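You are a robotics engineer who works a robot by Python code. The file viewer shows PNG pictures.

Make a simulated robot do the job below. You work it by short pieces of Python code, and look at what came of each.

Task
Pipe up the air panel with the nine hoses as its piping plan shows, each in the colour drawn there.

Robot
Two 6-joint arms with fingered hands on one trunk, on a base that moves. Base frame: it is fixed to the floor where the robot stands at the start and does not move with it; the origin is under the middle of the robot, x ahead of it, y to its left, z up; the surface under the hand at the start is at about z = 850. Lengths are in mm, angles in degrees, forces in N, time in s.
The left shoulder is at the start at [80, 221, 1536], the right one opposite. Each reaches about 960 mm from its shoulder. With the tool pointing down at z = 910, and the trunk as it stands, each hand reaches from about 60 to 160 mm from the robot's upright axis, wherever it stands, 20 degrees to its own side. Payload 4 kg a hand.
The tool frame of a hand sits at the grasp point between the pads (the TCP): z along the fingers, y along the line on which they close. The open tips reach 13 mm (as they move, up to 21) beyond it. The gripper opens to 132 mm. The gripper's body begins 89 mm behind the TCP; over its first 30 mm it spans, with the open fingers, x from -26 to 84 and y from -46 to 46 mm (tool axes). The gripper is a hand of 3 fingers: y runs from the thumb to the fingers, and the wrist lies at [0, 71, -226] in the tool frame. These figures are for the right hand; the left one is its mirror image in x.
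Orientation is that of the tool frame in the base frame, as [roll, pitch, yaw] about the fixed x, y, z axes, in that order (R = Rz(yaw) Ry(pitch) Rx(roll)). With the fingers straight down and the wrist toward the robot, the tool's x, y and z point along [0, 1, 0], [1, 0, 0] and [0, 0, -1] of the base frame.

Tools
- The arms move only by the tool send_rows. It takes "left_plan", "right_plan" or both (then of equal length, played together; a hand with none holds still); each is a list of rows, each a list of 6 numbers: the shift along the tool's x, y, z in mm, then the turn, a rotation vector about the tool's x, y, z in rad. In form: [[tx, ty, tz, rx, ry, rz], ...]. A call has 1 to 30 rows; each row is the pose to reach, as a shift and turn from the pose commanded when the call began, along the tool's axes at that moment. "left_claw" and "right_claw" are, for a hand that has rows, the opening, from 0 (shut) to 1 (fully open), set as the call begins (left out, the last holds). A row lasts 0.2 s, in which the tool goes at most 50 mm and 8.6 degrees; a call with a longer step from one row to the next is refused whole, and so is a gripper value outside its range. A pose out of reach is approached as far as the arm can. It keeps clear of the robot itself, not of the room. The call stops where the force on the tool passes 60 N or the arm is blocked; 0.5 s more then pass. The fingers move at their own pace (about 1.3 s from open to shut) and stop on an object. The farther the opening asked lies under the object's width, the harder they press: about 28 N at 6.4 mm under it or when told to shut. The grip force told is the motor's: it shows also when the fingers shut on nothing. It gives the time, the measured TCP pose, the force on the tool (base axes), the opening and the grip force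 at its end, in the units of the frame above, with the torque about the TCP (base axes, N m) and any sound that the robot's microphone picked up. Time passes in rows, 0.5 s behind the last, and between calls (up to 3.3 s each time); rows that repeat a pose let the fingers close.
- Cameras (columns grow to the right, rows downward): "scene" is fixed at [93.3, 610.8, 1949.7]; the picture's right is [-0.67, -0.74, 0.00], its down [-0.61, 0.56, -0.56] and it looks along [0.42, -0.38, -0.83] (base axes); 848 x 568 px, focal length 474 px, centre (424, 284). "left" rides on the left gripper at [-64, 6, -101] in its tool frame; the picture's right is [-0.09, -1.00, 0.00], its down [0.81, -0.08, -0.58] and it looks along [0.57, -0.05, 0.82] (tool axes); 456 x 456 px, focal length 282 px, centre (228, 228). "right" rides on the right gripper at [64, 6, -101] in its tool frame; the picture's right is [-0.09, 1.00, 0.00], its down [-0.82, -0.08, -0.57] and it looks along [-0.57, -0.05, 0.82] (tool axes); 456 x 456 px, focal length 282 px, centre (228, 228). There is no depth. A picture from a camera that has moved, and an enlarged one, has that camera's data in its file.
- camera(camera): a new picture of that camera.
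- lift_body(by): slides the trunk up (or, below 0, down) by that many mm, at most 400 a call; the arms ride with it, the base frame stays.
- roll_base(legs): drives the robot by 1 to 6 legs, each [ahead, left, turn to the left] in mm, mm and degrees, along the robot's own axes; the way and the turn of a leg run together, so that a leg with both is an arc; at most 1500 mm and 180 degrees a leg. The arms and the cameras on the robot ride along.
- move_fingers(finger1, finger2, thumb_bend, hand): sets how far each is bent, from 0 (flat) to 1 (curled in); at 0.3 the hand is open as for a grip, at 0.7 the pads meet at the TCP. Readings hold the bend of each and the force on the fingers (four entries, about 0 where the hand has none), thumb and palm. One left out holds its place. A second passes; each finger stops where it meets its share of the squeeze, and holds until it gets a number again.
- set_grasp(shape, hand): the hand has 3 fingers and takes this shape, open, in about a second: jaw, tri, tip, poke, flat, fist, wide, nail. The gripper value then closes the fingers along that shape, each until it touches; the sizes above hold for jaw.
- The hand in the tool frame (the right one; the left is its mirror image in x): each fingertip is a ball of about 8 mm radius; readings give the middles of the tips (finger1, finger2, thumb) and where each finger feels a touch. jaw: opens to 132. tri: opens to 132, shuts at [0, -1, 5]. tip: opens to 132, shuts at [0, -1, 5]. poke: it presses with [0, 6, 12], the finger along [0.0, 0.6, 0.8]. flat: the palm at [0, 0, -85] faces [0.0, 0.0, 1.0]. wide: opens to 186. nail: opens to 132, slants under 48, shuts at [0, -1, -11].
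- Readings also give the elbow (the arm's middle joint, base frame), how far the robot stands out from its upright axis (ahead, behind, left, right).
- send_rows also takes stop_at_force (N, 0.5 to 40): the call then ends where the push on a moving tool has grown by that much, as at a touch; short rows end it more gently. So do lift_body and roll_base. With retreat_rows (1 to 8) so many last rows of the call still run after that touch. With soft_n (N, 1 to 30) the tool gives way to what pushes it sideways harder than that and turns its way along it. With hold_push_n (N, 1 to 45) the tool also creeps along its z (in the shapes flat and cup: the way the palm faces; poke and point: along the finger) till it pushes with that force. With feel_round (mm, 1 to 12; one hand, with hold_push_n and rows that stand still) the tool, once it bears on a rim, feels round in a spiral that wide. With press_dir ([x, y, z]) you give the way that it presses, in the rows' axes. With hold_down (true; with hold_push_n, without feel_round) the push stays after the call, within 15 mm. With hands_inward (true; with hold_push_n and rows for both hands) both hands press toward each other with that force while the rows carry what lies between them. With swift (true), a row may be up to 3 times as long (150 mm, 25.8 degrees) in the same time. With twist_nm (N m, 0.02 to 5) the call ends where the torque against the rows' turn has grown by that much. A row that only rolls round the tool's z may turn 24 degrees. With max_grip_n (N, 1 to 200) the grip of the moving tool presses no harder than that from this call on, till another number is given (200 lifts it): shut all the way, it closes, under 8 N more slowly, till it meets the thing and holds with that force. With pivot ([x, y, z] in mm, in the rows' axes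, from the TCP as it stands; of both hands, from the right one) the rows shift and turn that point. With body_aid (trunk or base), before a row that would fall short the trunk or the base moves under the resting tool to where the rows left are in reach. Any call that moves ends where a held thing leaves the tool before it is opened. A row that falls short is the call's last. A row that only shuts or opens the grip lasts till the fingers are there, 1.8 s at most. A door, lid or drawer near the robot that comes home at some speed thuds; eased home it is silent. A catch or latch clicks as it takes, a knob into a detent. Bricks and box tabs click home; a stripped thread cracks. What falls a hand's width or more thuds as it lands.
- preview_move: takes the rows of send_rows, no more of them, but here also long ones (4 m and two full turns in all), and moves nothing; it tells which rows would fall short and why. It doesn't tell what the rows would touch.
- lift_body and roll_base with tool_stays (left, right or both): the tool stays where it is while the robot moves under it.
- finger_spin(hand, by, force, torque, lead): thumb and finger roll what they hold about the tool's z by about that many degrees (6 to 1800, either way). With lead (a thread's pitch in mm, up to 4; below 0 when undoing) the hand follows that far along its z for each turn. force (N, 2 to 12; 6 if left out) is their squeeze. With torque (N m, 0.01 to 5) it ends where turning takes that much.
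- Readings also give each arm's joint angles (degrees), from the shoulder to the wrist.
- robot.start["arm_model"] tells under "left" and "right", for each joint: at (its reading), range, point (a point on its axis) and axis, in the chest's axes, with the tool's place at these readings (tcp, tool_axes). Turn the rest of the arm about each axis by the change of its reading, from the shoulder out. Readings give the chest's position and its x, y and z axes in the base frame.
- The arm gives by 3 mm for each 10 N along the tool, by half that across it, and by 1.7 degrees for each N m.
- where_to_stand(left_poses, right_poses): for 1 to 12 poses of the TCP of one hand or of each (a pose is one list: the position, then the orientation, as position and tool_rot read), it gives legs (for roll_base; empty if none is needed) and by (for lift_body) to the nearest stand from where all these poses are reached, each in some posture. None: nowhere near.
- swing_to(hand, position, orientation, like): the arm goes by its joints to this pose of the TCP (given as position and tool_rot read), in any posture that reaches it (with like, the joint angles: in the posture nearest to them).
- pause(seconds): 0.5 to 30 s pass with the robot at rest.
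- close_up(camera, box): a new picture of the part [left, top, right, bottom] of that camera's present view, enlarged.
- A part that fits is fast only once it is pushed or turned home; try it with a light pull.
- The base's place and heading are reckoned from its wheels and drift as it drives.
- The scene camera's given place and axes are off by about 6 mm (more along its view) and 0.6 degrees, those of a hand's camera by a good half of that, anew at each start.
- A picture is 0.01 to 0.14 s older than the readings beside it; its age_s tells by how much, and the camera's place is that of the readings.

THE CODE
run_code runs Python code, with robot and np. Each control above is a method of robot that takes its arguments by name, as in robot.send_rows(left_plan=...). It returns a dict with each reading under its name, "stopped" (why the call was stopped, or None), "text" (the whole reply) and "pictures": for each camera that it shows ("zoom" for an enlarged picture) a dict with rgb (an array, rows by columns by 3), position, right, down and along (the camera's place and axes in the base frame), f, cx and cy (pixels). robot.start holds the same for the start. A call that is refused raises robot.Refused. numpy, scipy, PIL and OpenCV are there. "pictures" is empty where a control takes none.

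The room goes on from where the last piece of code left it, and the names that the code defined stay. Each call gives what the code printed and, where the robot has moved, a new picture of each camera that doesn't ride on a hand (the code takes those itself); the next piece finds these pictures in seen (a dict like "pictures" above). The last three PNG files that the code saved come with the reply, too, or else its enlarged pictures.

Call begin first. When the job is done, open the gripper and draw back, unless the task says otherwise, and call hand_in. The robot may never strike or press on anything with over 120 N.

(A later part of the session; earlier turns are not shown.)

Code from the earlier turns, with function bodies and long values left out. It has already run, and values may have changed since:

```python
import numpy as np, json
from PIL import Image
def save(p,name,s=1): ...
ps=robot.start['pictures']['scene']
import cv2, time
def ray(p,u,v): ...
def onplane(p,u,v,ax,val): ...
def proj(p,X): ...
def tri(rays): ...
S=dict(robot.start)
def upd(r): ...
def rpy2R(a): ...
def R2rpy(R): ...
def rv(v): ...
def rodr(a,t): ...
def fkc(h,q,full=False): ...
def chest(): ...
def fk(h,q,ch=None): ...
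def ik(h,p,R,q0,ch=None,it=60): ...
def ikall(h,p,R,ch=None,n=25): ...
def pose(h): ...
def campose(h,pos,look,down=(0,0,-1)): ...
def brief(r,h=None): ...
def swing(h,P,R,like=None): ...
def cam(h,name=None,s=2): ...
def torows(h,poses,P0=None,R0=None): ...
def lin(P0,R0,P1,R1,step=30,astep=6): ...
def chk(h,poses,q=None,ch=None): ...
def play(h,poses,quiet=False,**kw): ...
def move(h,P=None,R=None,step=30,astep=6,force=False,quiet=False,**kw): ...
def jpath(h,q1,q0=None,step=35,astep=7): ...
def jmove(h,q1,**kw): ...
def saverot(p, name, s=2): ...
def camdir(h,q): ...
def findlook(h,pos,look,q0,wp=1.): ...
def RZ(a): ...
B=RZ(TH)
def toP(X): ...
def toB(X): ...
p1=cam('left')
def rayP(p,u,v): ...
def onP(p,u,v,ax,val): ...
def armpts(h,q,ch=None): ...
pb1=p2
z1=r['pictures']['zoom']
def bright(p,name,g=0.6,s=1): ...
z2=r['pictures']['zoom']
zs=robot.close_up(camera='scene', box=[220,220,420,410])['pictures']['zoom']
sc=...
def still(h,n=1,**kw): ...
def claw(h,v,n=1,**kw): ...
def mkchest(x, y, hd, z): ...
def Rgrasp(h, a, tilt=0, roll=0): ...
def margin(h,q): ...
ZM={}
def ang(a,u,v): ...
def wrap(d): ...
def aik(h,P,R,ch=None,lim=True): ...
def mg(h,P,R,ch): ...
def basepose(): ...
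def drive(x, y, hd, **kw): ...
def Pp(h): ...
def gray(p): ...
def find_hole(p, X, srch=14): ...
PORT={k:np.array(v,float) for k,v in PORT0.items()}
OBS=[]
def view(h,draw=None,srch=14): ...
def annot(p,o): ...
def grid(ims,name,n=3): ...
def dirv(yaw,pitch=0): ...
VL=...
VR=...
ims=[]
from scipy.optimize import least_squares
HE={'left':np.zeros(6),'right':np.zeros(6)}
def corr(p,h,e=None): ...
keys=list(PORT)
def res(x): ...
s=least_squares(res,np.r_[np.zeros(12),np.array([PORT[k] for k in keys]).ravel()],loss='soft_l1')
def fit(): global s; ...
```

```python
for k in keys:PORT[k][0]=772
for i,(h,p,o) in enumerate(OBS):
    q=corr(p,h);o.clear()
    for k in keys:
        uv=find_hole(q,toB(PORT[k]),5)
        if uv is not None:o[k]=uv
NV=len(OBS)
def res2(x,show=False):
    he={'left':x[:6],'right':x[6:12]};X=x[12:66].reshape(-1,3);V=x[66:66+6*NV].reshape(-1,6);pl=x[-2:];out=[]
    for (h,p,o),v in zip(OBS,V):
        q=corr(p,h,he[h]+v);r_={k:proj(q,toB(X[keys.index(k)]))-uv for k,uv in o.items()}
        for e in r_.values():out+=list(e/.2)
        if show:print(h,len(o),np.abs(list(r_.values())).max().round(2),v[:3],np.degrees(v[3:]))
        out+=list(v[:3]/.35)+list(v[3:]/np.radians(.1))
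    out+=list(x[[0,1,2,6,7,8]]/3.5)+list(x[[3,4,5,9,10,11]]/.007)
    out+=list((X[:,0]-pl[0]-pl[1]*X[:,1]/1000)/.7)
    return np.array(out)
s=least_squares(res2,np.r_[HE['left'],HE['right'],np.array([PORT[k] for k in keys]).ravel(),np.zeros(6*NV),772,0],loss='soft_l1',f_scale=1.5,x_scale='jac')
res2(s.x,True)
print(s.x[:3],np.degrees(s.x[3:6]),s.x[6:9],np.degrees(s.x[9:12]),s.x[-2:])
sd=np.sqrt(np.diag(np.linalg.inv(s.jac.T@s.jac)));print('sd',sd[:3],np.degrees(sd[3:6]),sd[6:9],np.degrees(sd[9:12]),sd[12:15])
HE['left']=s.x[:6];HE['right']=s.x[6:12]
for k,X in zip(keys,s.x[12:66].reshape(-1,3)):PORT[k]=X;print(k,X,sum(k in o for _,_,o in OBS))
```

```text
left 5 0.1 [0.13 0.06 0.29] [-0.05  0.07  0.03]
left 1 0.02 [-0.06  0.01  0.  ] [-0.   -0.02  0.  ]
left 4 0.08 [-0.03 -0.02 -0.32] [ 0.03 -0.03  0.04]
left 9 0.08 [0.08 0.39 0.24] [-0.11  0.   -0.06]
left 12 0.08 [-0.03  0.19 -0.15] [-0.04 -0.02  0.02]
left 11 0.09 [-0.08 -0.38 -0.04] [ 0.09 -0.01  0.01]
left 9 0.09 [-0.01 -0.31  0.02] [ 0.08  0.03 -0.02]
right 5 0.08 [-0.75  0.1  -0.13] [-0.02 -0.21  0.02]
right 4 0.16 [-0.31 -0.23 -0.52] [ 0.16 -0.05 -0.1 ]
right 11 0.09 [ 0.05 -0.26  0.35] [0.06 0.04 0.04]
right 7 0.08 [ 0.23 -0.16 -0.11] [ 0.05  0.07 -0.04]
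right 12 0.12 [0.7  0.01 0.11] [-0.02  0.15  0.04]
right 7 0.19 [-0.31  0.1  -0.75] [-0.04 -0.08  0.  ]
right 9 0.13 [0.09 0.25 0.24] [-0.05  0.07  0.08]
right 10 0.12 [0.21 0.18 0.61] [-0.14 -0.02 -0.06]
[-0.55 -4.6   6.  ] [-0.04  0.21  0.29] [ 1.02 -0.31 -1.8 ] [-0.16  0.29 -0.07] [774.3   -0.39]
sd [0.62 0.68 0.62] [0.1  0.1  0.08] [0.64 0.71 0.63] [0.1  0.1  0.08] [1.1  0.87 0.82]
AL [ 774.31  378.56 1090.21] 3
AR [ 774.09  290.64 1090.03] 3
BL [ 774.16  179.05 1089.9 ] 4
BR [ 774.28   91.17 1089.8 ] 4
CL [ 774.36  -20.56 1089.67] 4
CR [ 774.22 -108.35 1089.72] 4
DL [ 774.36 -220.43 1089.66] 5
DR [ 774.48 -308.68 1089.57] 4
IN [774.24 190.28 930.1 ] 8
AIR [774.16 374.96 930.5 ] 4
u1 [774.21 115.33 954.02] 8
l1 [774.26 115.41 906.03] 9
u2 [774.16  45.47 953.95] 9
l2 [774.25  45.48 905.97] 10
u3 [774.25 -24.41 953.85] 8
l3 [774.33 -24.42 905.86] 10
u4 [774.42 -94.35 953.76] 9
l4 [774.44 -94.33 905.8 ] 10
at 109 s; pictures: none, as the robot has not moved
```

```python
# tidy the port map
for k in keys: PORT[k][0]=774.3
PORTREF={k:v.copy() for k,v in PORT.items()}
za=robot.close_up(camera='scene', box=[340,120,460,240])['pictures']['zoom']
SOB=[(zs,k,uv) for k,uv in dict(sc,u4=(641,62),l4=(643,95),AIR=(301,490),BR=(495,109)).items()]+[(za,k,uv) for k,uv in dict(CL=(291,498),CR=(388,390),DL=(501,262),DR=(583,170)).items()]
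def r3_(e): return np.r_[np.concatenate([(proj(corr(p,'scene',e),toB(PORT[k]))-np.array(uv)-.5) for p,k,uv in SOB]),e[:3]/10,e[3:]/.015]
s3=least_squares(r3_,np.zeros(6),x_scale='jac');HE['scene']=s3.x;print(s3.x[:3],np.degrees(s3.x[3:]),np.abs(s3.fun).max())
def topview(p,x0=320,x1=830,y0=-430,y1=490,z=855,sc=1.4):
    xs=np.arange(x1,x0,-1/sc);ys=np.arange(y1,y0,-1/sc);Y,X=np.meshgrid(ys,xs)
    W=np.stack([X,Y,np.full_like(X,z)],-1)@B.T-p['position'];d=W@p['along']
    u=p['cx']+p['f']*(W@p['right'])/d-.5;v=p['cy']+p['f']*(W@p['down'])/d-.5
    im=cv2.remap(p['rgb'],u.astype(np.float32),v.astype(np.float32),cv2.INTER_CUBIC)
    im=(255*(im/255.)**.75).astype(np.uint8)
    for x in range(400,x1,100):
        j=int((x1-x)*sc);im[j,::6]=255;cv2.putText(im,str(x),(2,j-2),0,.45,(255,255,255),1)
    for y in range(-400,y1,100):
        i=int((y1-y)*sc);im[::6,i]=255;cv2.putText(im,str(y),(i+2,im.shape[0]-4),0,.45,(255,255,255),1)
    return im
def top(name='top.png'):
    z=corr(robot.close_up(camera='scene', box=[215,190,600,530])['pictures']['zoom'],'scene')
    Image.fromarray(topview(z)).save(name);return z
QL_PARK=[55,-10,0,118,0,-100,-50]
jmove('left',QL_PARK,quiet=True)
top()
```

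```text
[-1.51 -3.09  4.01] [ 0.13 -0.58 -0.1 ] 1.1200795694977046
  q [55.3, -10.3, 0.0, 118.7, 0.4, -100.3, -50.1]
at 112 s; pictures: scene, top.png
```

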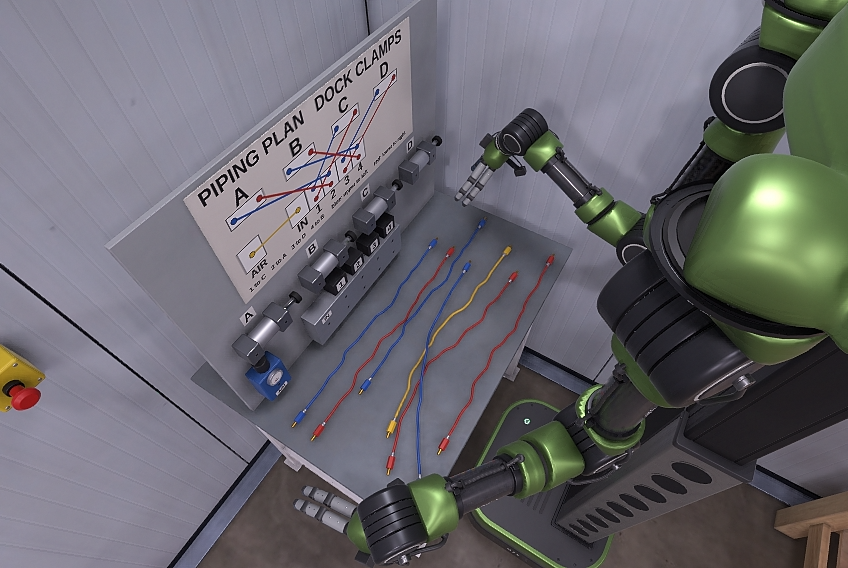

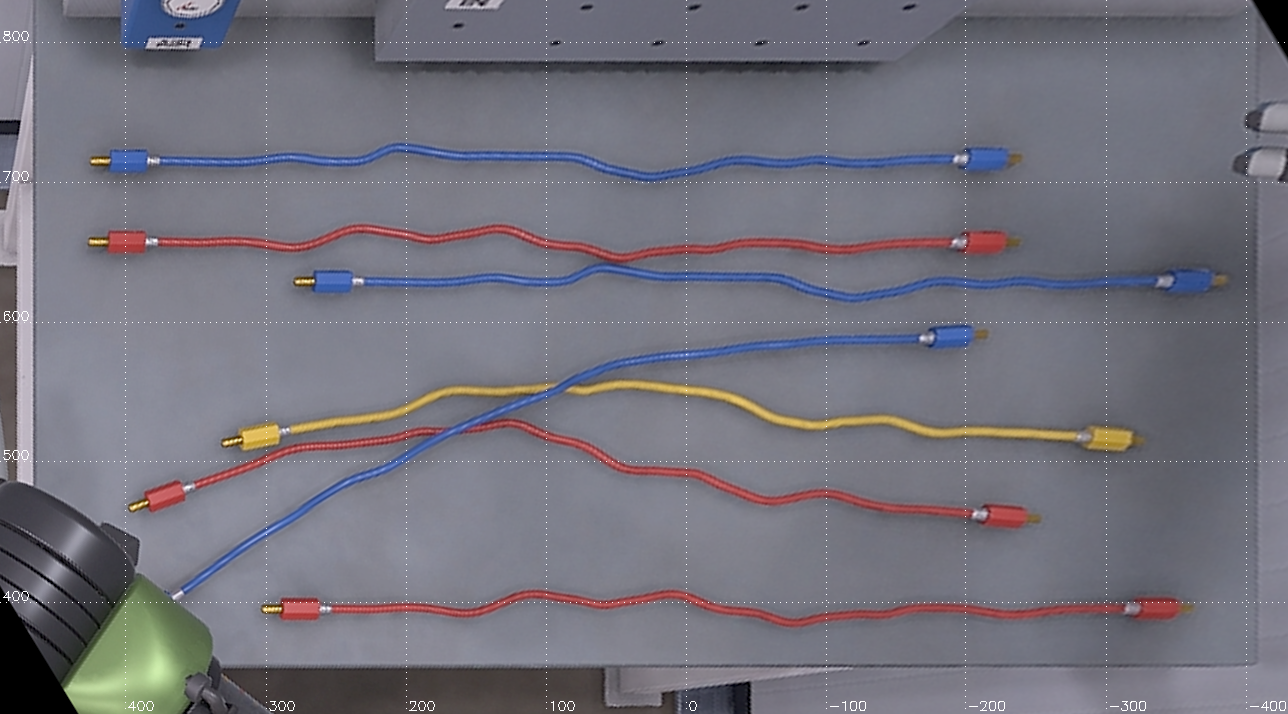

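```python
P=np.array([560,380,1230.]);o=toP(corr(ps,'scene')['position']);x=(o-P)/np.linalg.norm(o-P)
z=np.array([1,0,0.]);z-=x*(z@x);z/=np.linalg.norm(z)
for zz in (np.array([1,0,0.]),np.array([1,-1,0.]),np.array([1,1,0.])):
  for sg in(1,-1):
    z=zz-x*(zz@x);z/=np.linalg.norm(z);R=B@np.array([sg*x,np.cross(z,sg*x),z]).T
    print(zz,sg,aik('left',toB(P),R))
```

```text
[1. 0. 0.] 1 [array([  12.97,  -31.12,    0.  ,  115.3 , -111.79,  -33.68,   45.96]), array([  12.97,  -31.12,    0.  ,  115.3 ,   68.21,   33.67, -134.04])]
[1. 0. 0.] -1 [array([ 46.03, -19.48,   0.  , 102.32, 115.77, -87.66, -12.03]), array([ 46.03, -19.48,   0.  , 102.32, -64.23,  87.65, 167.97])]
[ 1. -1.  0.] 1 [array([ 50.08, -11.1 ,   0.  ,  94.78, 120.89, -60.46, 169.02]), array([ 50.08, -11.1 ,   0.  ,  94.78, -59.11,  60.45, -10.98])]
[ 1. -1.  0.] -1 []
[1. 1. 0.] 1 [array([ -16.88,  -14.33,    0.  ,  115.95,  -80.82, -102.86,   13.35]), array([ -16.88,  -14.33,    0.  ,  115.95,   99.17,  102.85, -166.65])]
[1. 1. 0.] -1 [array([   2.31,  -30.22,    0.  ,  117.05, -163.85,  -24.06,  -91.11]), array([  2.31, -30.22,   0.  , 117.05,  16.15,  24.05,  88.89])]
at 112 s; pictures: none, as the robot has not moved
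```

```python
qa=[20,-15,0,125,-60,-60,0];qb=[13,-31,0,115.3,-111.8,-33.7,46]
q0=np.array(S['left_joint angles'])
for a,b in((q0,np.array(qa)),(np.array(qa),np.array(qb))):
    for t in (.33,.66,1):print(armpts('left',a+(b-a)*t))
jmove('left',qa,quiet=True);jmove('left',qb)
def toolview(p,h,xoff=0,sc=2.2):
    P,R=pose(h);ys=np.arange(-110,130,1/sc);zs_=np.arange(-290,30,1/sc);Y,Z=np.meshgrid(ys,zs_)
    W=np.stack([np.full_like(Y,xoff),Y,Z],-1)@R.T+P-p['position'];d=W@p['along']
    u=p['cx']+p['f']*(W@p['right'])/d-.5;v=p['cy']+p['f']*(W@p['down'])/d-.5
    im=cv2.remap(p['rgb'],u.astype(np.float32),v.astype(np.float32),cv2.INTER_CUBIC);im=(255*(im/255.)**.7).astype(np.uint8)
    for y in range(-100,130,20):
        i=int((y+110)*sc);im[::5,i]=(255,255,0);cv2.putText(im,str(y),(i-10,12),0,.35,(255,255,0),1)
    for z in range(-280,30,20):
        j=int((z+290)*sc);im[j,::5]=(255,255,0);cv2.putText(im,str(z),(0,j),0,.35,(255,255,0),1)
    return im
ims=[]
for w in(14,30):
    claw('left',w/132,7);P,R=pose('left');uv=proj(ps,P-R[:,2]*120)
    z=corr(robot.close_up(camera='scene',box=[int(uv[0]-110),int(uv[1]-110),int(uv[0]+110),int(uv[1]+110)])['pictures']['zoom'],'scene')
    ims.append(toolview(z,'left'));print(S['left_fingertips'])
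grid(ims,'a.png',2)
```

```text
{'elbow': array([ 150.65,  225.03, 1204.23]), 'wrist': array([ 393.97,  456.46, 1279.53]), 'f': array([ 557.95,  571.89, 1149.54]), 't': array([ 435.68,  600.46, 1037.92]), 'cam': array([ 441.4 ,  475.16, 1133.16])}
{'elbow': array([ 137.08,  226.08, 1205.44]), 'wrist': array([ 421.54,  403.22, 1283.81]), 'f': array([ 594.47,  559.8 , 1231.91]), 't': array([ 485.83,  629.89, 1124.63]), 'cam': array([ 485.91,  477.37, 1163.89])}
{'elbow': array([ 122.72,  231.96, 1206.98]), 'wrist': array([ 437.1 ,  345.81, 1288.48]), 'f': array([ 629.89,  479.33, 1334.58]), 't': array([ 557.99,  598.72, 1240.77]), 'cam': array([ 535.54,  444.19, 1220.26])}
{'elbow': array([  89.55,  223.98, 1214.09]), 'wrist': array([ 416.22,  327.62, 1245.37]), 'f': array([ 612.69,  438.18, 1324.76]), 't': array([ 552.87,  576.92, 1251.29]), 'cam': array([ 523.6 ,  430.42, 1201.43])}
{'elbow': array([  56.46,  218.87, 1224.3 ]), 'wrist': array([ 387.88,  309.52, 1204.67]), 'f': array([ 596.94,  375.07, 1300.18]), 't': array([ 561.76,  530.49, 1246.97]), 'cam': array([ 511.28,  399.  , 1176.51])}
{'elbow': array([  22.95,  216.61, 1237.96]), 'wrist': array([ 351.04,  291.9 , 1166.36]), 'f': array([ 572.69,  299.88, 1255.43]), 't': array([ 572.68,  463.09, 1215.62]), 'cam': array([ 490.79,  352.9 , 1138.44])}
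  q [19.8, -15.7, 0.0, 125.1, -60.5, -60.1, 0.8]
t=116 stop=None | l p=[433.2, 521.7, 1230.2] rpy=[33.6, -64.7, 165.8] F=[0.5, 0.4, 0.1] w=131.6 g=0.0
  q [11.4, -30.9, 0.0, 115.3, -110.6, -35.1, 44.5]
[[-11.8, 15.2, 5.4], [11.9, 15.4, 4.9], [-0.2, -16.1, 5.5]]
[[-11.5, 22.5, 4.9], [11.8, 22.8, 5.0], [0.3, -24.0, 3.8]]
at 122 s; pictures: scene, a.png
```

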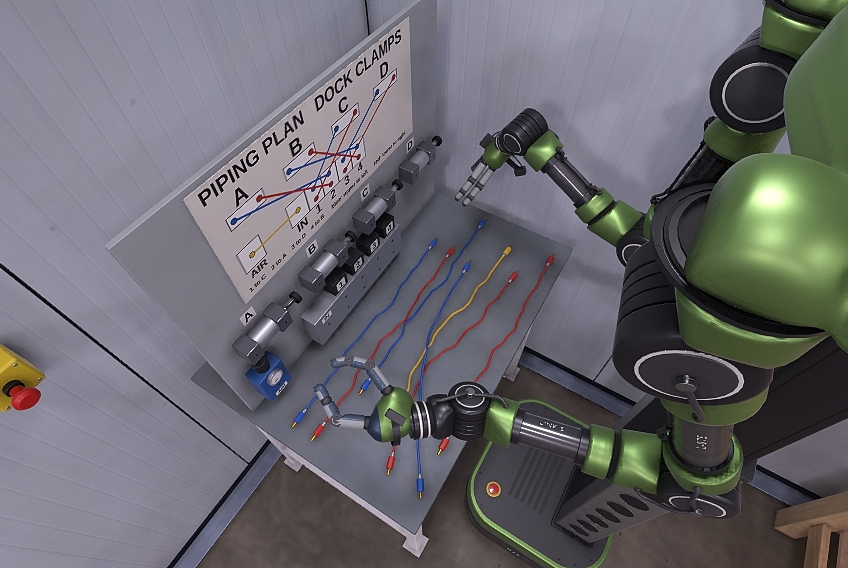

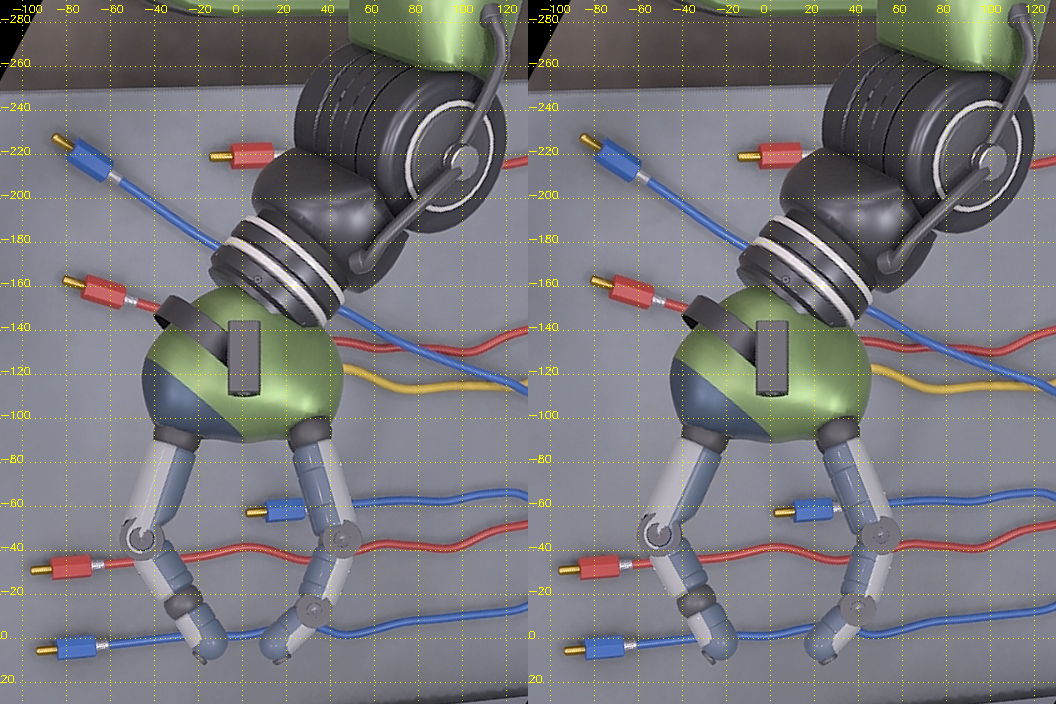

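```python
def topv(p,x0,x1,y0,y1,z=855,sc=1.4,g=.6,st=50):
    xs=np.arange(x1,x0,-1/sc);ys=np.arange(y1,y0,-1/sc);Y,X=np.meshgrid(ys,xs)
    W=np.stack([X,Y,np.full_like(X,z)],-1)@B.T-p['position'];d=W@p['along']
    u=p['cx']+p['f']*(W@p['right'])/d-.5;v=p['cy']+p['f']*(W@p['down'])/d-.5
    im=cv2.remap(p['rgb'],u.astype(np.float32),v.astype(np.float32),cv2.INTER_CUBIC)
    im=(255*(im/255.)**g).astype(np.uint8)
    for x in range(int(np.ceil((x0+1)/st)*st),int(x1),st):
        j=int((x1-x)*sc);im[j,::6]=255;cv2.putText(im,str(x),(2,j-2),0,.4,(255,255,255),1)
    for y in range(int(np.ceil((y0+1)/st)*st),int(y1),st):
        i=int((y1-y)*sc);im[::6,i]=255;cv2.putText(im,str(y),(i+2,im.shape[0]-4),0,.4,(255,255,255),1)
    return im
a=topv(corr(pb1,'left'),660,1060,-430,490,853);b=np.maximum(topv(corr(z1,'left'),790,1060,-430,490,853),topv(corr(z2,'left'),790,1060,-430,490,853))
Image.fromarray(np.vstack([a,b])).save('a.png')
print(onP(corr(pb1,'left'),333/2,487/2,1,402),onP(corr(pb1,'left'),425/2,260/2,2,0),onP(corr(pb1,'left'),400/2,260/2,2,0))
sc_=corr(ps,'scene')
print('knob',tri([rayP(corr(pb1,'left'),418/2,52/2),rayP(sc_,27,400)]),tri([rayP(corr(pb1,'left'),483/2,108/2),rayP(sc_,45,378)]))
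print('wall',onP(sc_,262,443,2,0),onP(sc_,275,450,2,0),onP(sc_,168,568,2,0),onP(sc_,180,568,2,0))
save(p1,'b.png',2)
```

```text
[ 833.8   402.   1330.88] [1114.63  528.63    0.  ] [1045.35  544.8     0.  ]
knob (array([ 975.37,  662.08, 1203.58]), [2.388997194452668, 2.3889971944527426]) (array([1028.88,  627.04, 1157.77]), [2.5126408015581645, 2.5126408015580064])
wall [1128.02  438.36    0.  ] [1064.14  431.89    0.  ] [1113.15  940.6     0.  ] [1076.75  918.31    0.  ]
at 122 s; pictures: a.png, b.png
```

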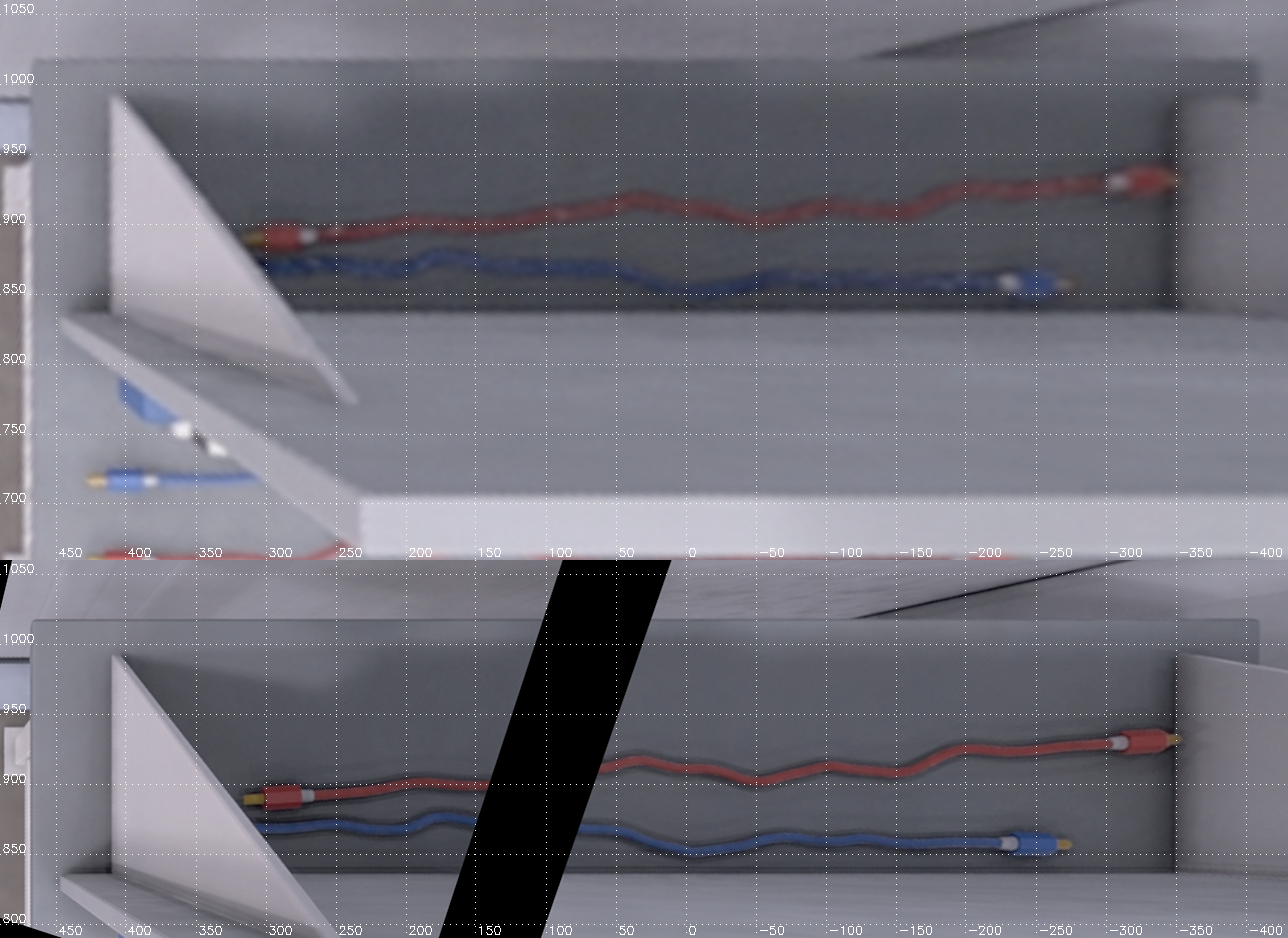

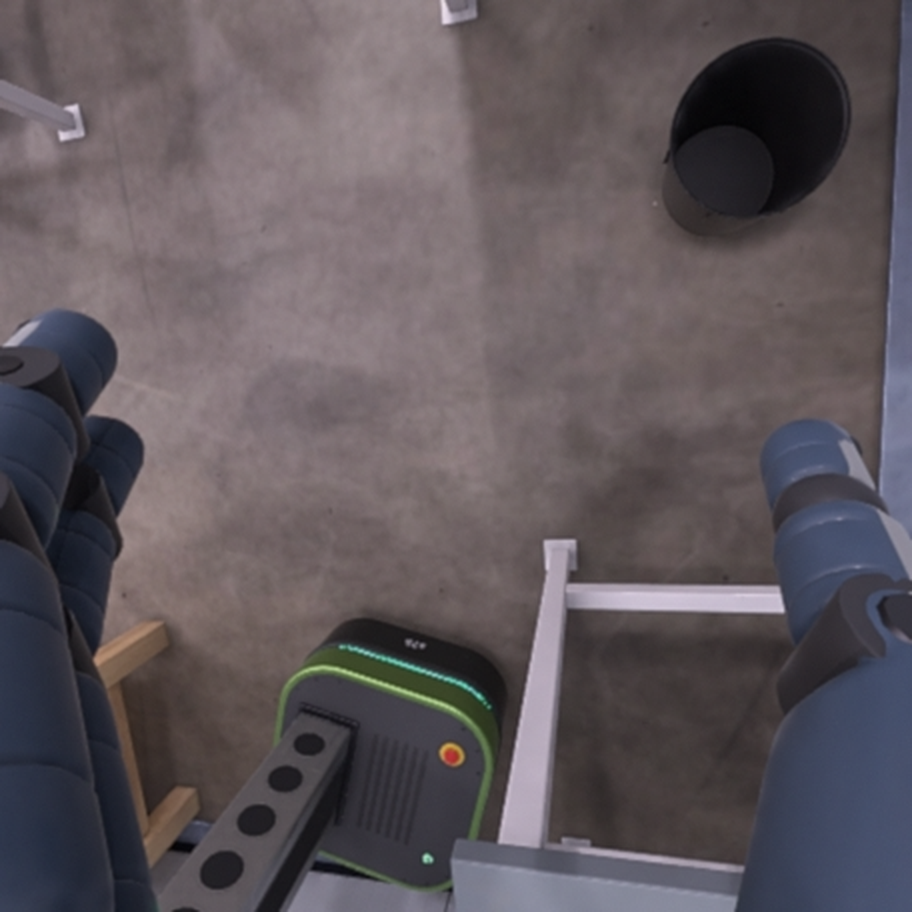

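```python
q=corr(p1,'left')
for n,uv in dict(bb=(718,180),bl=(662,180),bt=(720,236),leg=(560,555),leg2=(458,10),leg3=(70,122),wood=(160,632),skirt=(884,400),skirt2=(898,50),baseL=(350,620),baseR=(500,690)).items():print(n,onP(q,uv[0]/2,uv[1]/2,2,0))
for zz in(250,300,350):print(zz,[onP(q,u/2,v/2,2,zz) for u,v in((760,215),(672,135),(850,115),(775,38))])
print(onP(q,780/2,600/2,1,425),onP(q,570/2,597/2,1,425))
```

```text
bb [ 745.02 1167.03    0.  ]
bl [ 644.37 1181.83    0.  ]
bt [ 748.21 1064.93    0.  ]
leg [409.42 416.48   0.  ]
leg2 [ 269.12 1553.1     0.  ]
leg3 [-688.97 1507.91    0.  ]
wood [-707.7   191.74    0.  ]
skirt [1038.33  727.97    0.  ]
skirt2 [1034.62 1335.84    0.  ]
baseL [-127.06  243.38    0.  ]
baseR [246.63  69.27   0.  ]
250 [array([ 751.42, 1050.49,  250.  ]), array([ 628.16, 1182.58,  250.  ]), array([ 867.63, 1170.17,  250.  ]), array([ 769.09, 1288.4 ,  250.  ])]
300 [array([ 737.99, 1041.8 ,  300.  ]), array([ 620.99, 1167.19,  300.  ]), array([ 848.32, 1155.41,  300.  ]), array([ 754.78, 1267.64,  300.  ])]
350 [array([ 724.57, 1033.1 ,  350.  ]), array([ 613.82, 1151.79,  350.  ]), array([ 829.  , 1140.64,  350.  ]), array([ 740.46, 1246.88,  350.  ])]
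[790.12 425.   240.39] [438.51 425.   241.04]
at 122 s; pictures: none, as the robot has not moved
```

```python
X,e=tri([ray(q,451/2,754/2),ray(sc_,522,478)]);print(X,e)
zt=X[2]-20
for uv in [(497,476),(493,492),(500,512),(530,545),(560,408),(580,405),(600,414),(520,445),(635,555)]:print(uv,onplane(sc_,*uv,2,zt))
for uv in [(278,720),(300,680),(335,668),(400,683),(465,712),(492,745),(480,830),(440,888),(400,884)]:print(uv,onplane(q,uv[0]/2,uv[1]/2,2,zt))
```

```text
[152.44 130.14 248.63] [0.5829386904315589, 0.5829386904316343]
(497, 476) [215.4  183.3  228.63]
(493, 492) [189.25 230.85 228.63]
(500, 512) [131.35 258.51 228.63]
(530, 545) [  1.86 257.89 228.63]
(560, 408) [ 223.49 -166.28  228.63]
(580, 405) [ 180.93 -230.65  228.63]
(600, 414) [ 110.39 -257.77  228.63]
(520, 445) [232.54  45.84 228.63]
(635, 555) [-237.23   33.15  228.63]
(278, 720) [-241.92   48.13  228.63]
(300, 680) [-204.77  165.46  228.63]
(335, 668) [-130.75  221.71  228.63]
(400, 683) [ 14.14 236.64 228.63]
(465, 712) [158.81 219.73 228.63]
(492, 745) [227.65 165.94 228.63]
(480, 830) [246.98 -43.1  228.63]
(440, 888) [ 194.42 -227.45  228.63]
(400, 884) [ 105.65 -258.46  228.63]
at 122 s; pictures: none, as the robot has not moved
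```

```python
def sdbox(X,lo,hi):
    lo=np.array(lo);hi=np.array(hi);d=np.maximum(lo-X,X-hi)
    return np.linalg.norm(np.maximum(d,0),axis=1)+np.minimum(d.max(1),0)
def sdgus(X,y0,y1):
    n=np.array([490,154.])/np.hypot(490,154)
    d=np.stack([(X[:,0]-993)*n[0]+(X[:,2]-850)*n[1],830-X[:,0],np.maximum(y0-X[:,1],X[:,1]-y1),850-X[:,2]],1)
    return np.linalg.norm(np.maximum(d,0),axis=1)+np.minimum(d.max(1),0)
ENV={'panel':((819,-385,850),(839,446,1455)),'table':((352,-410,810),(1018,467,850)),'wall':((1105,-2000,0),(1300,3000,3000)),
 'rwall':((-2000,-700,0),(1300,-470,3000)),'estop':((965,620,1145),(1110,710,1260)),'conduit':((1065,640,1250),(1110,690,3000)),
 'man':((774,-135,878),(820,228,982)),'valves':((776,-120,982),(820,141,1030)),'air':((772,342,900),(820,408,1040)),'cyl':((774,-375,1066),(820,398,1114))}
def spheres(h,q,ch=None,w=30):
    c,C=ch or chest();P,R,pts,axs=fkc(h,q,True);P=c+C@P;R=C@R;pts=c+pts@C.T
    L=[];N=[]
    def add(n,X,r):L.append(np.r_[X,r]);N.append(n)
    add('shoulder',pts[1],80)
    for t in(.3,.5,.7,.85):add('upper',pts[1]+(pts[3]-pts[1])*t,62)
    add('elbow',pts[3],72);add('fore',(pts[3]+pts[4])/2,55)
    for t in(0,.2,.4,.6,.8):add('fore',pts[4]+(pts[5]-pts[4])*t,44)
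    add('wrist',pts[5],52);add('flange',pts[6],38)
    sx=-1 if h=='left' else 1;k=45+(w-14)*.33;tp=w/2+8
    for n,X,r in [('body',(0,17,-118),30),('body',(0,-17,-118),30),('body',(0,0,-140),30),('cam',(sx*68,5,-112),20),('cam',(sx*45,0,-135),18),
       ('kn',(0,-k,-45),11),('kn',(12,k,-45),11),('kn',(-12,k,-45),11),('kn',(0,-(k+30)/2,-68),11),('kn',(12,(k+30)/2,-68),11),('kn',(-12,(k+30)/2,-68),11),
       ('kn',(0,-tp-12,-16),9),('kn',(12,tp+17,-13),9),('kn',(-12,tp+17,-13),9),
       ('tip',(0,-tp,4),8),('tip',(12,tp,5),8),('tip',(-12,tp,5),8)]:add(n,P+R@np.array(X),r)
    L=np.array(L);L[:,:3]=L[:,:3]@B;return L,N
def clear(h,q,ch=None,w=30,skip=(('tip','table'),('kn','table'))):
    L,N=spheres(h,q,ch,w);X=L[:,:3];best=(1e9,None,None)
    D={k:sdbox(X,*b) for k,b in ENV.items()};D['gus']=sdgus(X,398,412);D['gusR']=sdgus(X,-362,-348)
    for k,d in D.items():
        d=d-L[:,3]
        for a,b in skip:
            if b==k or b=='*':d=np.where(np.array(N)==a,1e9,d)
        i=np.argmin(d)
        if d[i]<best[0]:best=(round(float(d[i]),1),N[i],k)
    return best
def baseclear(x,y,hd):
    # rounded square 285 with corner radius 110
    a=np.radians(hd);R=RZ(a)[:2,:2];pts=[(747,1168,128),(410,416,45),(985,416,45),(269,1553,50),(410,-360,45)]+[(xx,418,20) for xx in range(430,980,25)]
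    m=1035-x-(175*(abs(np.cos(a))+abs(np.sin(a)))+110)
    for px,py,r in pts:
        l=R.T@np.array([px-x,py-y]);d=np.abs(l)-175;m=min(m,np.linalg.norm(np.maximum(d,0))+min(d.max(),0)-110-r)
    return m
from scipy.optimize import differential_evolution
def evalstand(h,x,y,hd,z,poses,skip=(('tip','*'),('kn','*'))):
    ch=mkchest(x,y,hd,z);m=1e9;info=[]
    for P,R in poses:
        s=aik(h,toB(P),R,ch,False)
        if not s:return -200,None
        b=max(((min(clear(h,q,ch,skip=skip)[0],margin(h,q)*3),i) for i,q in enumerate(s)))
        m=min(m,b[0]);info.append((s[b[1]],clear(h,s[b[1]],ch,skip=skip)))
    return min(m,baseclear(x,y,hd)),info
for h in('left','right'):
  for a in((0,1,0),(0,-1,0)):
    def f(v):
        return -evalstand(h,*v[:4],[((890,280,863),Rgrasp(h,a,v[4],v[5]))])[0]
    r=differential_evolution(f,[(100,750),(720,1100),(-180,60),(1000,1580),(-25,25),(-15,15)],seed=1,maxiter=40,popsize=12,tol=.01,polish=False)
    print(h,a,r.fun,r.x,evalstand(h,*r.x[:4],[((890,280,863),Rgrasp(h,a,r.x[4],r.x[5]))])[1],baseclear(*r.x[:3]))
```

```text
left (0, 1, 0) -15.76817658460638 [ 705.66  739.08  -89.9  1570.11   17.43   14.96] [(array([  10.99,   20.08,    0.  ,   44.77, -130.9 ,   96.71, -105.46]), (27.7, 'fore', 'gus'))] 15.76817658460638
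left (0, -1, 0) 27.8 [ 646.92  735.83  -92.68 1484.34   14.18  -12.52] [(array([  3.7 , -10.48,   0.  , 103.82, 152.15,  81.75,  96.66]), (-27.8, 'fore', 'gus'))] 5.081176448660472
right (0, 1, 0) 38.7 [ 125.12  755.09   55.92 1153.56   24.94   -9.72] [(array([ 105.53,   56.4 ,    0.  ,   52.67, -128.67,   87.73,  -34.22]), (-38.7, 'flange', 'panel'))] 95.95604314061057
right (0, -1, 0) -2.7 [ 506.24  827.47   50.18 1574.88   12.4   -13.85] [(array([105.83,  36.9 ,   0.  ,  15.87, 130.51,  84.62, 147.33]), (2.7, 'fore', 'gus'))] 2.7295607565001774
at 122 s; pictures: none, as the robot has not moved
```

```python
h='left';a=(0,1,0)
for xm in(450,520,580,640,720):
    best=None
    for seed in(1,2):
        def f(v):
            return -evalstand(h,*v[:4],[((890,280,863),Rgrasp(h,a,v[4],v[5]))])[0]
        r=differential_evolution(f,[(xm-60,xm),(720,950),(-110,10),(1200,1580),(-20,20),(5,20)],seed=seed,maxiter=50,popsize=10,tol=.003,polish=False)
        if best is None or r.fun<best.fun:best=r
    r=best;print(xm,-r.fun,r.x,evalstand(h,*r.x[:4],[((890,280,863),Rgrasp(h,a,r.x[4],r.x[5]))])[1],baseclear(*r.x[:3]))
```

```text
450 12.8 [ 445.73  814.54  -63.83 1435.76  -19.     19.63] [(array([   9.53,   49.59,    0.  ,   14.6 , -123.21,   93.54, -141.86]), (12.8, 'fore', 'gus'))] 13.447963054669145
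520 16.23164369096031 [ 497.27  811.63  -43.49 1351.15  -19.53   19.81] [(array([-16.58,  57.02,   0.  ,  15.08,  59.97, -92.95,  47.4 ]), (16.4, 'fore', 'gus'))] 16.23164369096031
580 14.083193410743661 [ 520.7   805.56  -33.75 1300.6   -19.72   19.83] [(array([ -27.64,   62.16,    0.  ,   13.5 , -119.33,   93.5 , -129.01]), (16.7, 'fore', 'gus'))] 14.083193410743661
640 14.414179566353198 [ 628.48  746.7   -93.29 1574.13  -15.71   18.96] [(array([ 33.53,   3.25,   0.  ,  65.81,  56.91, -93.31,  46.81]), (15.7, 'fore', 'gus'))] 14.414179566353198
720 15.997625801016 [ 717.99  739.    -90.   1572.89   15.13   15.8 ] [(array([  10.22,   17.92,    0.  ,   47.68, -129.21,   95.25, -105.9 ]), (25.6, 'upper', 'estop'))] 15.997625801016
at 122 s; pictures: none, as the robot has not moved
```

```python
def bestq(h,P,R,ch=None,flip=False):
    s=[q for q in aik(h,toB(P),R,ch,False) if (q[5]>0)==flip]
    return s[0] if s else None
def pathclear(h,q0,q1,n=25,w=None,skip=()):
    q0=np.array(q0,float);q1=np.array(q1,float);w=S[h+'_grip_width'] if w is None else w
    return min(clear(h,q0+(q1-q0)*t,w=w,skip=skip) for t in np.linspace(0,1,n))
def goj(h,P,R,minc=20,flip=False,via=(),**kw):
    q1=bestq(h,P,R,flip=flip)
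    if q1 is None or margin(h,q1)<0: raise Exception('no IK %s'%q1)
    qs=[S[h+'_joint angles']]+list(via)+[q1]
    c=min(pathclear(h,a,b) for a,b in zip(qs[:-1],qs[1:]))
    if c[0]<minc: raise Exception('clearance %s'%(c,))
    poses=[]
    for a,b in zip(qs[:-1],qs[1:]):poses+=jpath(h,b,a)
    poses[-1]=(toB(P),R)
    return play(h,poses,**kw)
a=dirv(123);Pg=np.array([392,380,863.])
for t in(0,10):
  for dz in(0,60,100):
    q_=bestq('left',Pg+[0,0,dz],Rgrasp('left',a,t));print(t,dz,q_,margin('left',q_))
```

```text
0 0 [  31.45   -6.35    0.     83.27    1.18 -116.99    1.76] -1.9903600755583284
0 60 [  31.46   -8.64    0.     95.81    1.32 -127.23    2.02] -12.232453070641697
0 100 [  31.46   -9.25    0.    103.08    1.46 -133.89    2.23] -18.891623492544596
10 0 [  24.52   -5.63    0.     81.95   -2.3  -117.36   11.9 ] -2.364437957324
10 60 [  24.52   -8.03    0.     94.65   -2.58 -127.65   11.37] -12.654366700106763
10 100 [  24.52   -8.7     0.    101.99   -2.86 -134.32   10.95] -19.318496871038235
at 122 s; pictures: none, as the robot has not moved
```

```python
T=np.zeros(3)
def toP(X): return B.T@(np.array(X,float)-T)
def toB(X): return B@np.array(X,float)+T
def rayP(p,u,v):
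    o,d=ray(p,u,v);return toP(o),B.T@d
def camP(p):
    q=dict(p);q['position']=toP(p['position'])
    for k in('right','down','along'):q[k]=B.T@p[k]
    return q
B0=B.copy()
def sceneP(p):
    q=corr(p,'scene');q['position']=B0.T@q['position']
    for k in('right','down','along'):q[k]=B0.T@q[k]
    return q
def projN(p,X):
    d=np.asarray(X,float)-p['position'];z=d@p['along']
    return np.stack([p['cx']+p['f']*(d@p['right'])/z,p['cy']+p['f']*(d@p['down'])/z],-1)
def topv(p,x0,x1,y0,y1,z=855,sc=1.4,g=.7,st=100):
    # p in panel frame
    xs=np.arange(x1,x0,-1/sc);ys=np.arange(y1,y0,-1/sc);Y,X=np.meshgrid(ys,xs)
    uv=(projN(p,np.stack([X,Y,np.full_like(X,z)],-1))-.5).astype(np.float32)
    im=cv2.remap(p['rgb'],uv[...,0],uv[...,1],cv2.INTER_CUBIC);im=(255*(im/255.)**g).astype(np.uint8)
    for x in range(int(np.ceil((x0+1)/st)*st),int(x1),st):
        j=int((x1-x)*sc);im[j,::6]=255;cv2.putText(im,str(x),(2,j-2),0,.4,(255,255,255),1)
    for y in range(int(np.ceil((y0+1)/st)*st),int(y1),st):
        i=int((y1-y)*sc);im[::6,i]=255;cv2.putText(im,str(y),(i+2,im.shape[0]-4),0,.4,(255,255,255),1)
    return im
def top(name='top.png',sc=1.1):
    z=sceneP(robot.close_up(camera='scene', box=[215,190,600,530])['pictures']['zoom'])
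    Image.fromarray(topv(z,330,830,-430,490,sc=sc)).save(name);return z
_sph=spheres
def spheres(h,q,ch=None,w=30):
    L,N=_sph(h,q,ch,w);L[:,:3]-=B.T@T;return L,N
def mg2(h,P,R,ch=None,flip=False):
    q=bestq(h,P,R,ch,flip)
    if q is None:return -99
    return min(margin(h,q),(q[3]-10)*.6)
def standok(x,y):
    return -330<x<190 and y>-120 and baseclear(x,y,0)>8
def choose(h,poses,need=5,flip=False,xs=range(-200,190,20),ys=range(-120,420,20),zs=(1300,1340,1380,1420,1460,1500,1540,1580)):
    b=basepose();z0=S['chest position'][2];c=[]
    for x in list(xs)+[b[0]]:
        for y in list(ys)+[b[1]]:
            if not standok(x,y):continue
            dd=np.hypot(x-b[0],y-b[1])
            for z in list(zs)+[z0]:c.append((dd+(60 if dd>1 else 0)+abs(z-z0)*.2,x,y,z))
    c.sort();best=(-999,)
    for _,x,y,z in c:
        ch=mkchest(x,y,b[2],z);m=1e9
        for P,R in poses:
            m=min(m,mg2(h,P,R,ch,flip))
            if m<min(best[0],need):break
        if m>best[0]:best=(round(m,1),x,y,z)
        if m>=need:break
    return best
TILT=6
print(choose('left',[(Pg,Rgrasp('left',a,TILT)),(np.array([575,400,863]),Rgrasp('left',dirv(90),TILT))]))
print(choose('left',[(Pg,Rgrasp('left',a,TILT))]))
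for k in('IN','AIR','l1','l3','u3','BR','AL'):print(k,choose('left',[(PORT[k]-[22,0,-5],Rgrasp('left',dirv(0),TILT)),(PORT[k]-[70,0,-5],Rgrasp('left',dirv(0),TILT))]))
for k in('IN','l2','l4','u4','CL','DR'):print(k,choose('right',[(PORT[k]-[22,0,-5],Rgrasp('right',dirv(0),TILT)),(PORT[k]-[70,0,-5],Rgrasp('right',dirv(0),TILT))]))
```

```text
(np.float64(5.6), 60, 240, 1579.0)
(np.float64(5.5), -40, -40, 1579.0)
IN (np.float64(15.0), np.float64(97.77311673584708), np.float64(34.29675850220281), 1579.0)
AIR (np.float64(19.6), np.float64(97.77311673584708), np.float64(34.29675850220281), 1579.0)
l1 (np.float64(9.3), np.float64(97.77311673584708), np.float64(34.29675850220281), 1540)
l3 (np.float64(5.4), np.float64(97.77311673584708), np.float64(34.29675850220281), 1420)
u3 (np.float64(5.9), np.float64(97.77311673584708), 20, 1500)
BR (np.float64(6.6), 60, np.float64(34.29675850220281), 1579.0)
AL (np.float64(18.8), np.float64(97.77311673584708), np.float64(34.29675850220281), 1579.0)
IN (np.float64(5.4), 120, 120, 1460)
l2 (np.float64(10.5), np.float64(97.77311673584708), np.float64(34.29675850220281), 1460)
l4 (np.float64(14.9), np.float64(97.77311673584708), np.float64(34.29675850220281), 1540)
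u4 (np.float64(17.2), np.float64(97.77311673584708), np.float64(34.29675850220281), 1579.0)
CL (np.float64(5.2), 80, 60, 1579.0)
DR (np.float64(18.7), np.float64(97.77311673584708), np.float64(34.29675850220281), 1579.0)
at 122 s; pictures: none, as the robot has not moved
```

```python
QPARK=[0,-15,0,122,0,-100,-50]
def park(h,q=None,minc=15):
    q=QPARK if q is None else q
    c=pathclear(h,S[h+'_joint angles'],q)
    if c[0]<minc: raise Exception('clearance %s'%(c,))
    return play(h,jpath(h,q),quiet=True)
def stand(x,y,z=None,**kw):
    if z is not None and z>S['chest position'][2]+3: upd(robot.lift_body(by=float(min(z-S['chest position'][2],S['trunk travel left (down, up)'][1]-2)),**kw))
    b=basepose()
    if np.hypot(x-b[0],y-b[1])>4: drive(x,y,b[2] if abs(b[2])<1 else 0,**kw)
    if z is not None and z<S['chest position'][2]-3: upd(robot.lift_body(by=float(z-S['chest position'][2]),**kw))
def lean(h,P,R,need=3,ch=None,flip=False):
    # smallest lean of the tool (tips away from the shoulder) that keeps the wrist joint in range
    c,C=ch or chest();d=toB(P)-(c+C@ZM[h]['pts'][1]);d[2]=0;d/=np.linalg.norm(d);ax=np.cross(d,[0,0,1.])
    for l in range(0,60,2):
        R2=rodr(ax,np.radians(l))@R
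        if mg2(h,P,R2,ch,flip)>=need:return R2,l
    raise Exception('no lean')
park('right');jmove('left',qa,quiet=True);park('left',[15,-15,0,122,0,-100,0])
stand(60,240,1580)
claw('left',40/132)
R,l=lean('left',Pg+[0,0,75],Rgrasp('left',a,TILT));print(l)
goj('left',Pg+[0,0,75],R)
p=cam('left','a.png')
```

```text
q [21.2, -15.8, 0.0, 126.2, -59.3, -58.7, -0.9]
drive None [ 60.25 235.71  -0.1 ] [497.0, 290.0, 350.0, 290.0]
12
t=134 stop=None | l p=[265.1, 474.5, 939.5] rpy=[172.0, 3.2, 139.4] F=[-0.2, 0.8, 0.9] w=38.9 g=0.1
at 134 s; pictures: scene, a.png
```

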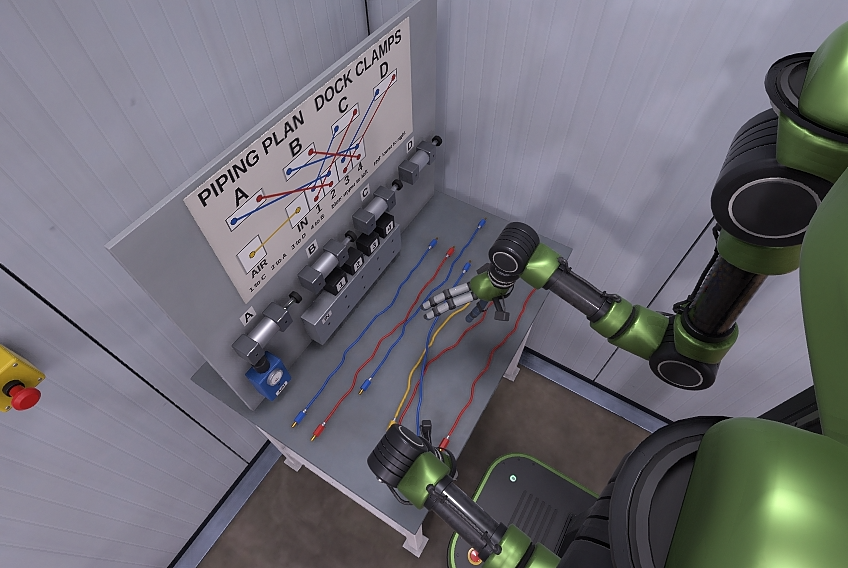

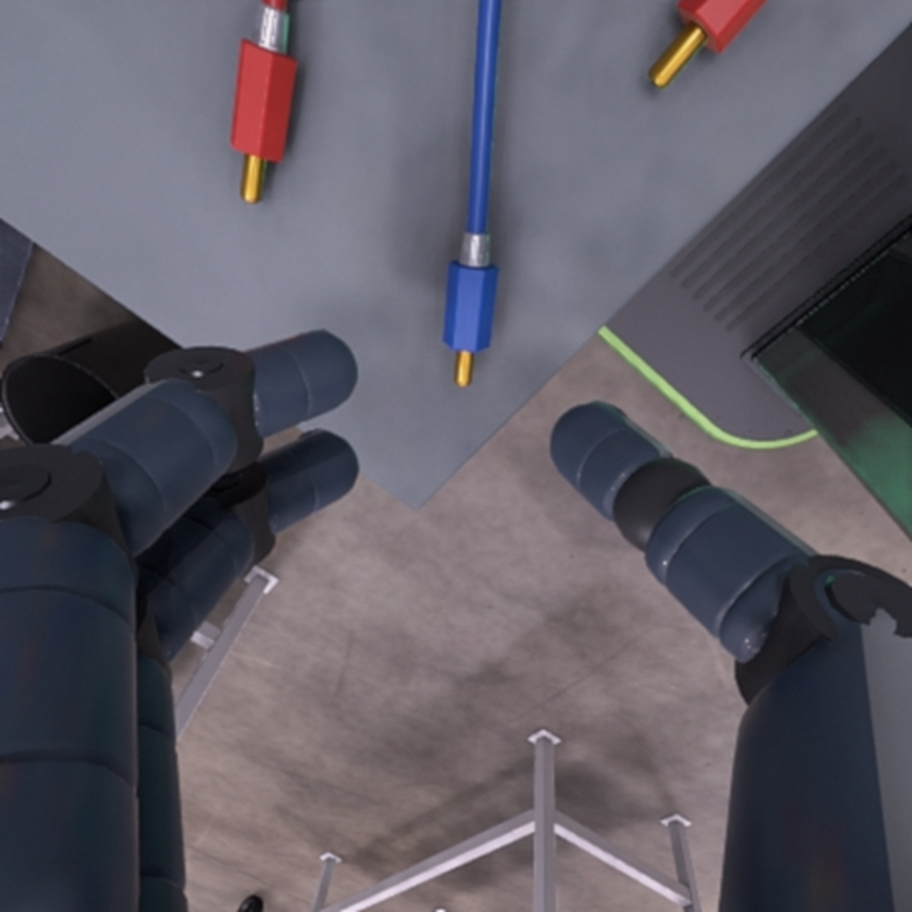

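```python
DIM=dict(R=8.0,L=26.0,r=3.0,s=15.0)
def masks(rgb,col):
    f=cv2.GaussianBlur(rgb,(0,0),.8).astype(float);r,g,b=f[...,0],f[...,1],f[...,2]
    brass=((r+g)/2-b>.22*(r+g)/2+6)&(g>.5*r)&(r>=g*.98)
    if col=='b': body=(b-r>.40*b)&(b-g>.27*b)&(b>55)
    elif col=='r': body=(r-g>.38*r)&(r-b>.33*r)&(r>45)&(b>.62*g)
    else: body=brass.copy()
    if col=='r':brass&=~body
    return body,brass
def frame(a,spin):
    a=a/np.linalg.norm(a);u=np.cross([0,0,1.],a);u/=np.linalg.norm(u);v=np.cross(a,u)
    return a,u*np.cos(spin)+v*np.sin(spin),v*np.cos(spin)-u*np.sin(spin)
def plugpolys(p,c,a,spin,D=DIM):
    a,u,v=frame(a,spin);t=np.arange(6)*np.pi/3;hx=np.outer(np.cos(t),u)+np.outer(np.sin(t),v)
    body=np.vstack([c+a*s+hx*D['R']*k for s,k in((-D['L']/2,.93),(-D['L']/2+.6,1),(D['L']/2-.6,1),(D['L']/2,.93))])
    t=np.arange(20)*np.pi/10;cx=np.outer(np.cos(t),u)+np.outer(np.sin(t),v);e=D['L']/2+D['s']
    stub=np.vstack([c+a*s+cx*D['r']*k for s,k in((D['L']/2,1),(e-1.4,1),(e-.5,.85),(e,.55))])
    out=[]
    for X in(body,stub):
        uv=projN(p,X);i=cv2.convexHull(uv.astype(np.float32),returnPoints=False).ravel();out.append(uv[i])
    return out
def sdpoly(poly,q):
    e=np.roll(poly,-1,0)-poly;w=q[:,None,:]-poly[None];t=np.clip((w*e).sum(2)/((e*e).sum(1)+1e-9),0,1)
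    d=np.linalg.norm(w-t[...,None]*e,axis=2).min(1);cr=e[:,0]*w[...,1]-e[:,1]*w[...,0]
    ins=(cr>=0).all(1)|(cr<=0).all(1);return np.where(ins,-d,d)
def zoomat(h,X,half=38):
    # X panel frame; half in mm
    p=camP(corr(cam(h),h));uv=projN(p,X);s=half*p['f']/((X-p['position'])@p['along']);s=int(min(s,200))
    u,v=np.clip(np.round(uv),s,456-s).astype(int)
    z=robot.close_up(camera=h,box=[int(u-s),int(v-s),int(u+s),int(v+s)])['pictures']['zoom']
    return camP(corr(z,h))
def edgepts(p,col,occl=False):
    body,brass=masks(p['rgb'],col);k=np.ones((3,3),np.uint8)
    m=cv2.morphologyEx((body|brass).astype(np.uint8),cv2.MORPH_CLOSE,k);m=cv2.morphologyEx(m,cv2.MORPH_OPEN,k)
    cs,_=cv2.findContours(m,cv2.RETR_EXTERNAL,cv2.CHAIN_APPROX_NONE)
    cs=[c[:,0,:] for c in cs if len(c)>30]
    q=np.vstack(cs);H,W=m.shape;q=q[(q[:,0]>1)&(q[:,1]>1)&(q[:,0]<W-2)&(q[:,1]<H-2)]
    return q+.5,m
def drawfit(p,c,a,spin,q=None):
    im=(255*(p['rgb']/255.)**.75).astype(np.uint8).copy()
    if q is not None:im[q[:,1].astype(int),q[:,0].astype(int)]=(255,255,255)
    for po in plugpolys(p,c,a,spin):cv2.polylines(im,[np.round((po-.5)*16).astype(np.int32)],True,(0,255,0),1,cv2.LINE_AA,4)
    return im
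ZT=850.
def fit_table(p,col,c0,yaw0,freez=False):
    q,m=edgepts(p,col);mm=((c0-p['position'])@p['along'])/p['f']
    # coarse search by overlap
    sm=cv2.resize(m.astype(np.float32),None,fx=.25,fy=.25,interpolation=cv2.INTER_AREA);best=(-1e9,)
    for dyaw in(-24,-12,0,12,24):
        po=plugpolys(p,c0,dirv(yaw0+dyaw),0);t=np.zeros(sm.shape,np.uint8)
        for o in po:cv2.fillConvexPoly(t,np.round(o/4).astype(np.int32),1)
        t2=cv2.dilate(t,np.ones((5,5),np.uint8));t=t*2.-t2;pad=int(16/mm/4)
        r=cv2.matchTemplate(np.pad(sm,pad),t.astype(np.float32),cv2.TM_CCORR);j,i=np.unravel_index(r.argmax(),r.shape)
        if r.max()>best[0]:best=(r.max(),dyaw,(i-pad)*4,(j-pad)*4)
    uv=projN(p,c0)+best[2:];o,d=ray(p,*uv);c=o+d*(c0[2]-o[2])/d[2];x=np.array([c[0],c[1],yaw0+best[1],0,0,0])
    def un(x):return np.array([x[0],x[1],c0[2]+x[4]]),dirv(x[2],x[5]),np.radians(x[3])
    def sd(x,q):
        po=plugpolys(p,*un(x));return (np.minimum(sdpoly(po[0],q),sdpoly(po[1],q))+.5)*mm
    for thr in(3,1.5,.8):
        qq=q[np.abs(sd(x,q))<thr][::2]
        x=least_squares(lambda x:np.r_[sd(x,qq)/.25,x[3]/4,x[4]/(20 if freez else .05),x[5]/1],x,loss='soft_l1',x_scale=[1,1,2,5,1,2]).x
    e=sd(x,qq);return un(x)[0],x[2],dict(n=len(qq),rms=round(float(e.std()),2),spin=round(x[3]),pitch=round(x[5],1)),drawfit(p,*un(x),qq)
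zp=zoomat('left',np.array([392,380,857.]))
c,yw,inf,im=fit_table(zp,'b',np.array([392,380,857.]),123);print(c,yw,inf)
c2,yw2,inf,im2=fit_table(zp,'b',np.array([392,380,857.]),123,True);print(c2,yw2,inf)
grid([im,im2],'a.png',2)
```

```text
[397.68 378.8  857.03] 124.60530469439084 {'n': 288, 'rms': 0.23, 'spin': -4, 'pitch': np.float64(11.0)}
[397.89 378.25 858.9 ] 124.80770084023739 {'n': 298, 'rms': 0.25, 'spin': -2, 'pitch': np.float64(12.9)}
at 134 s; pictures: a.png
```

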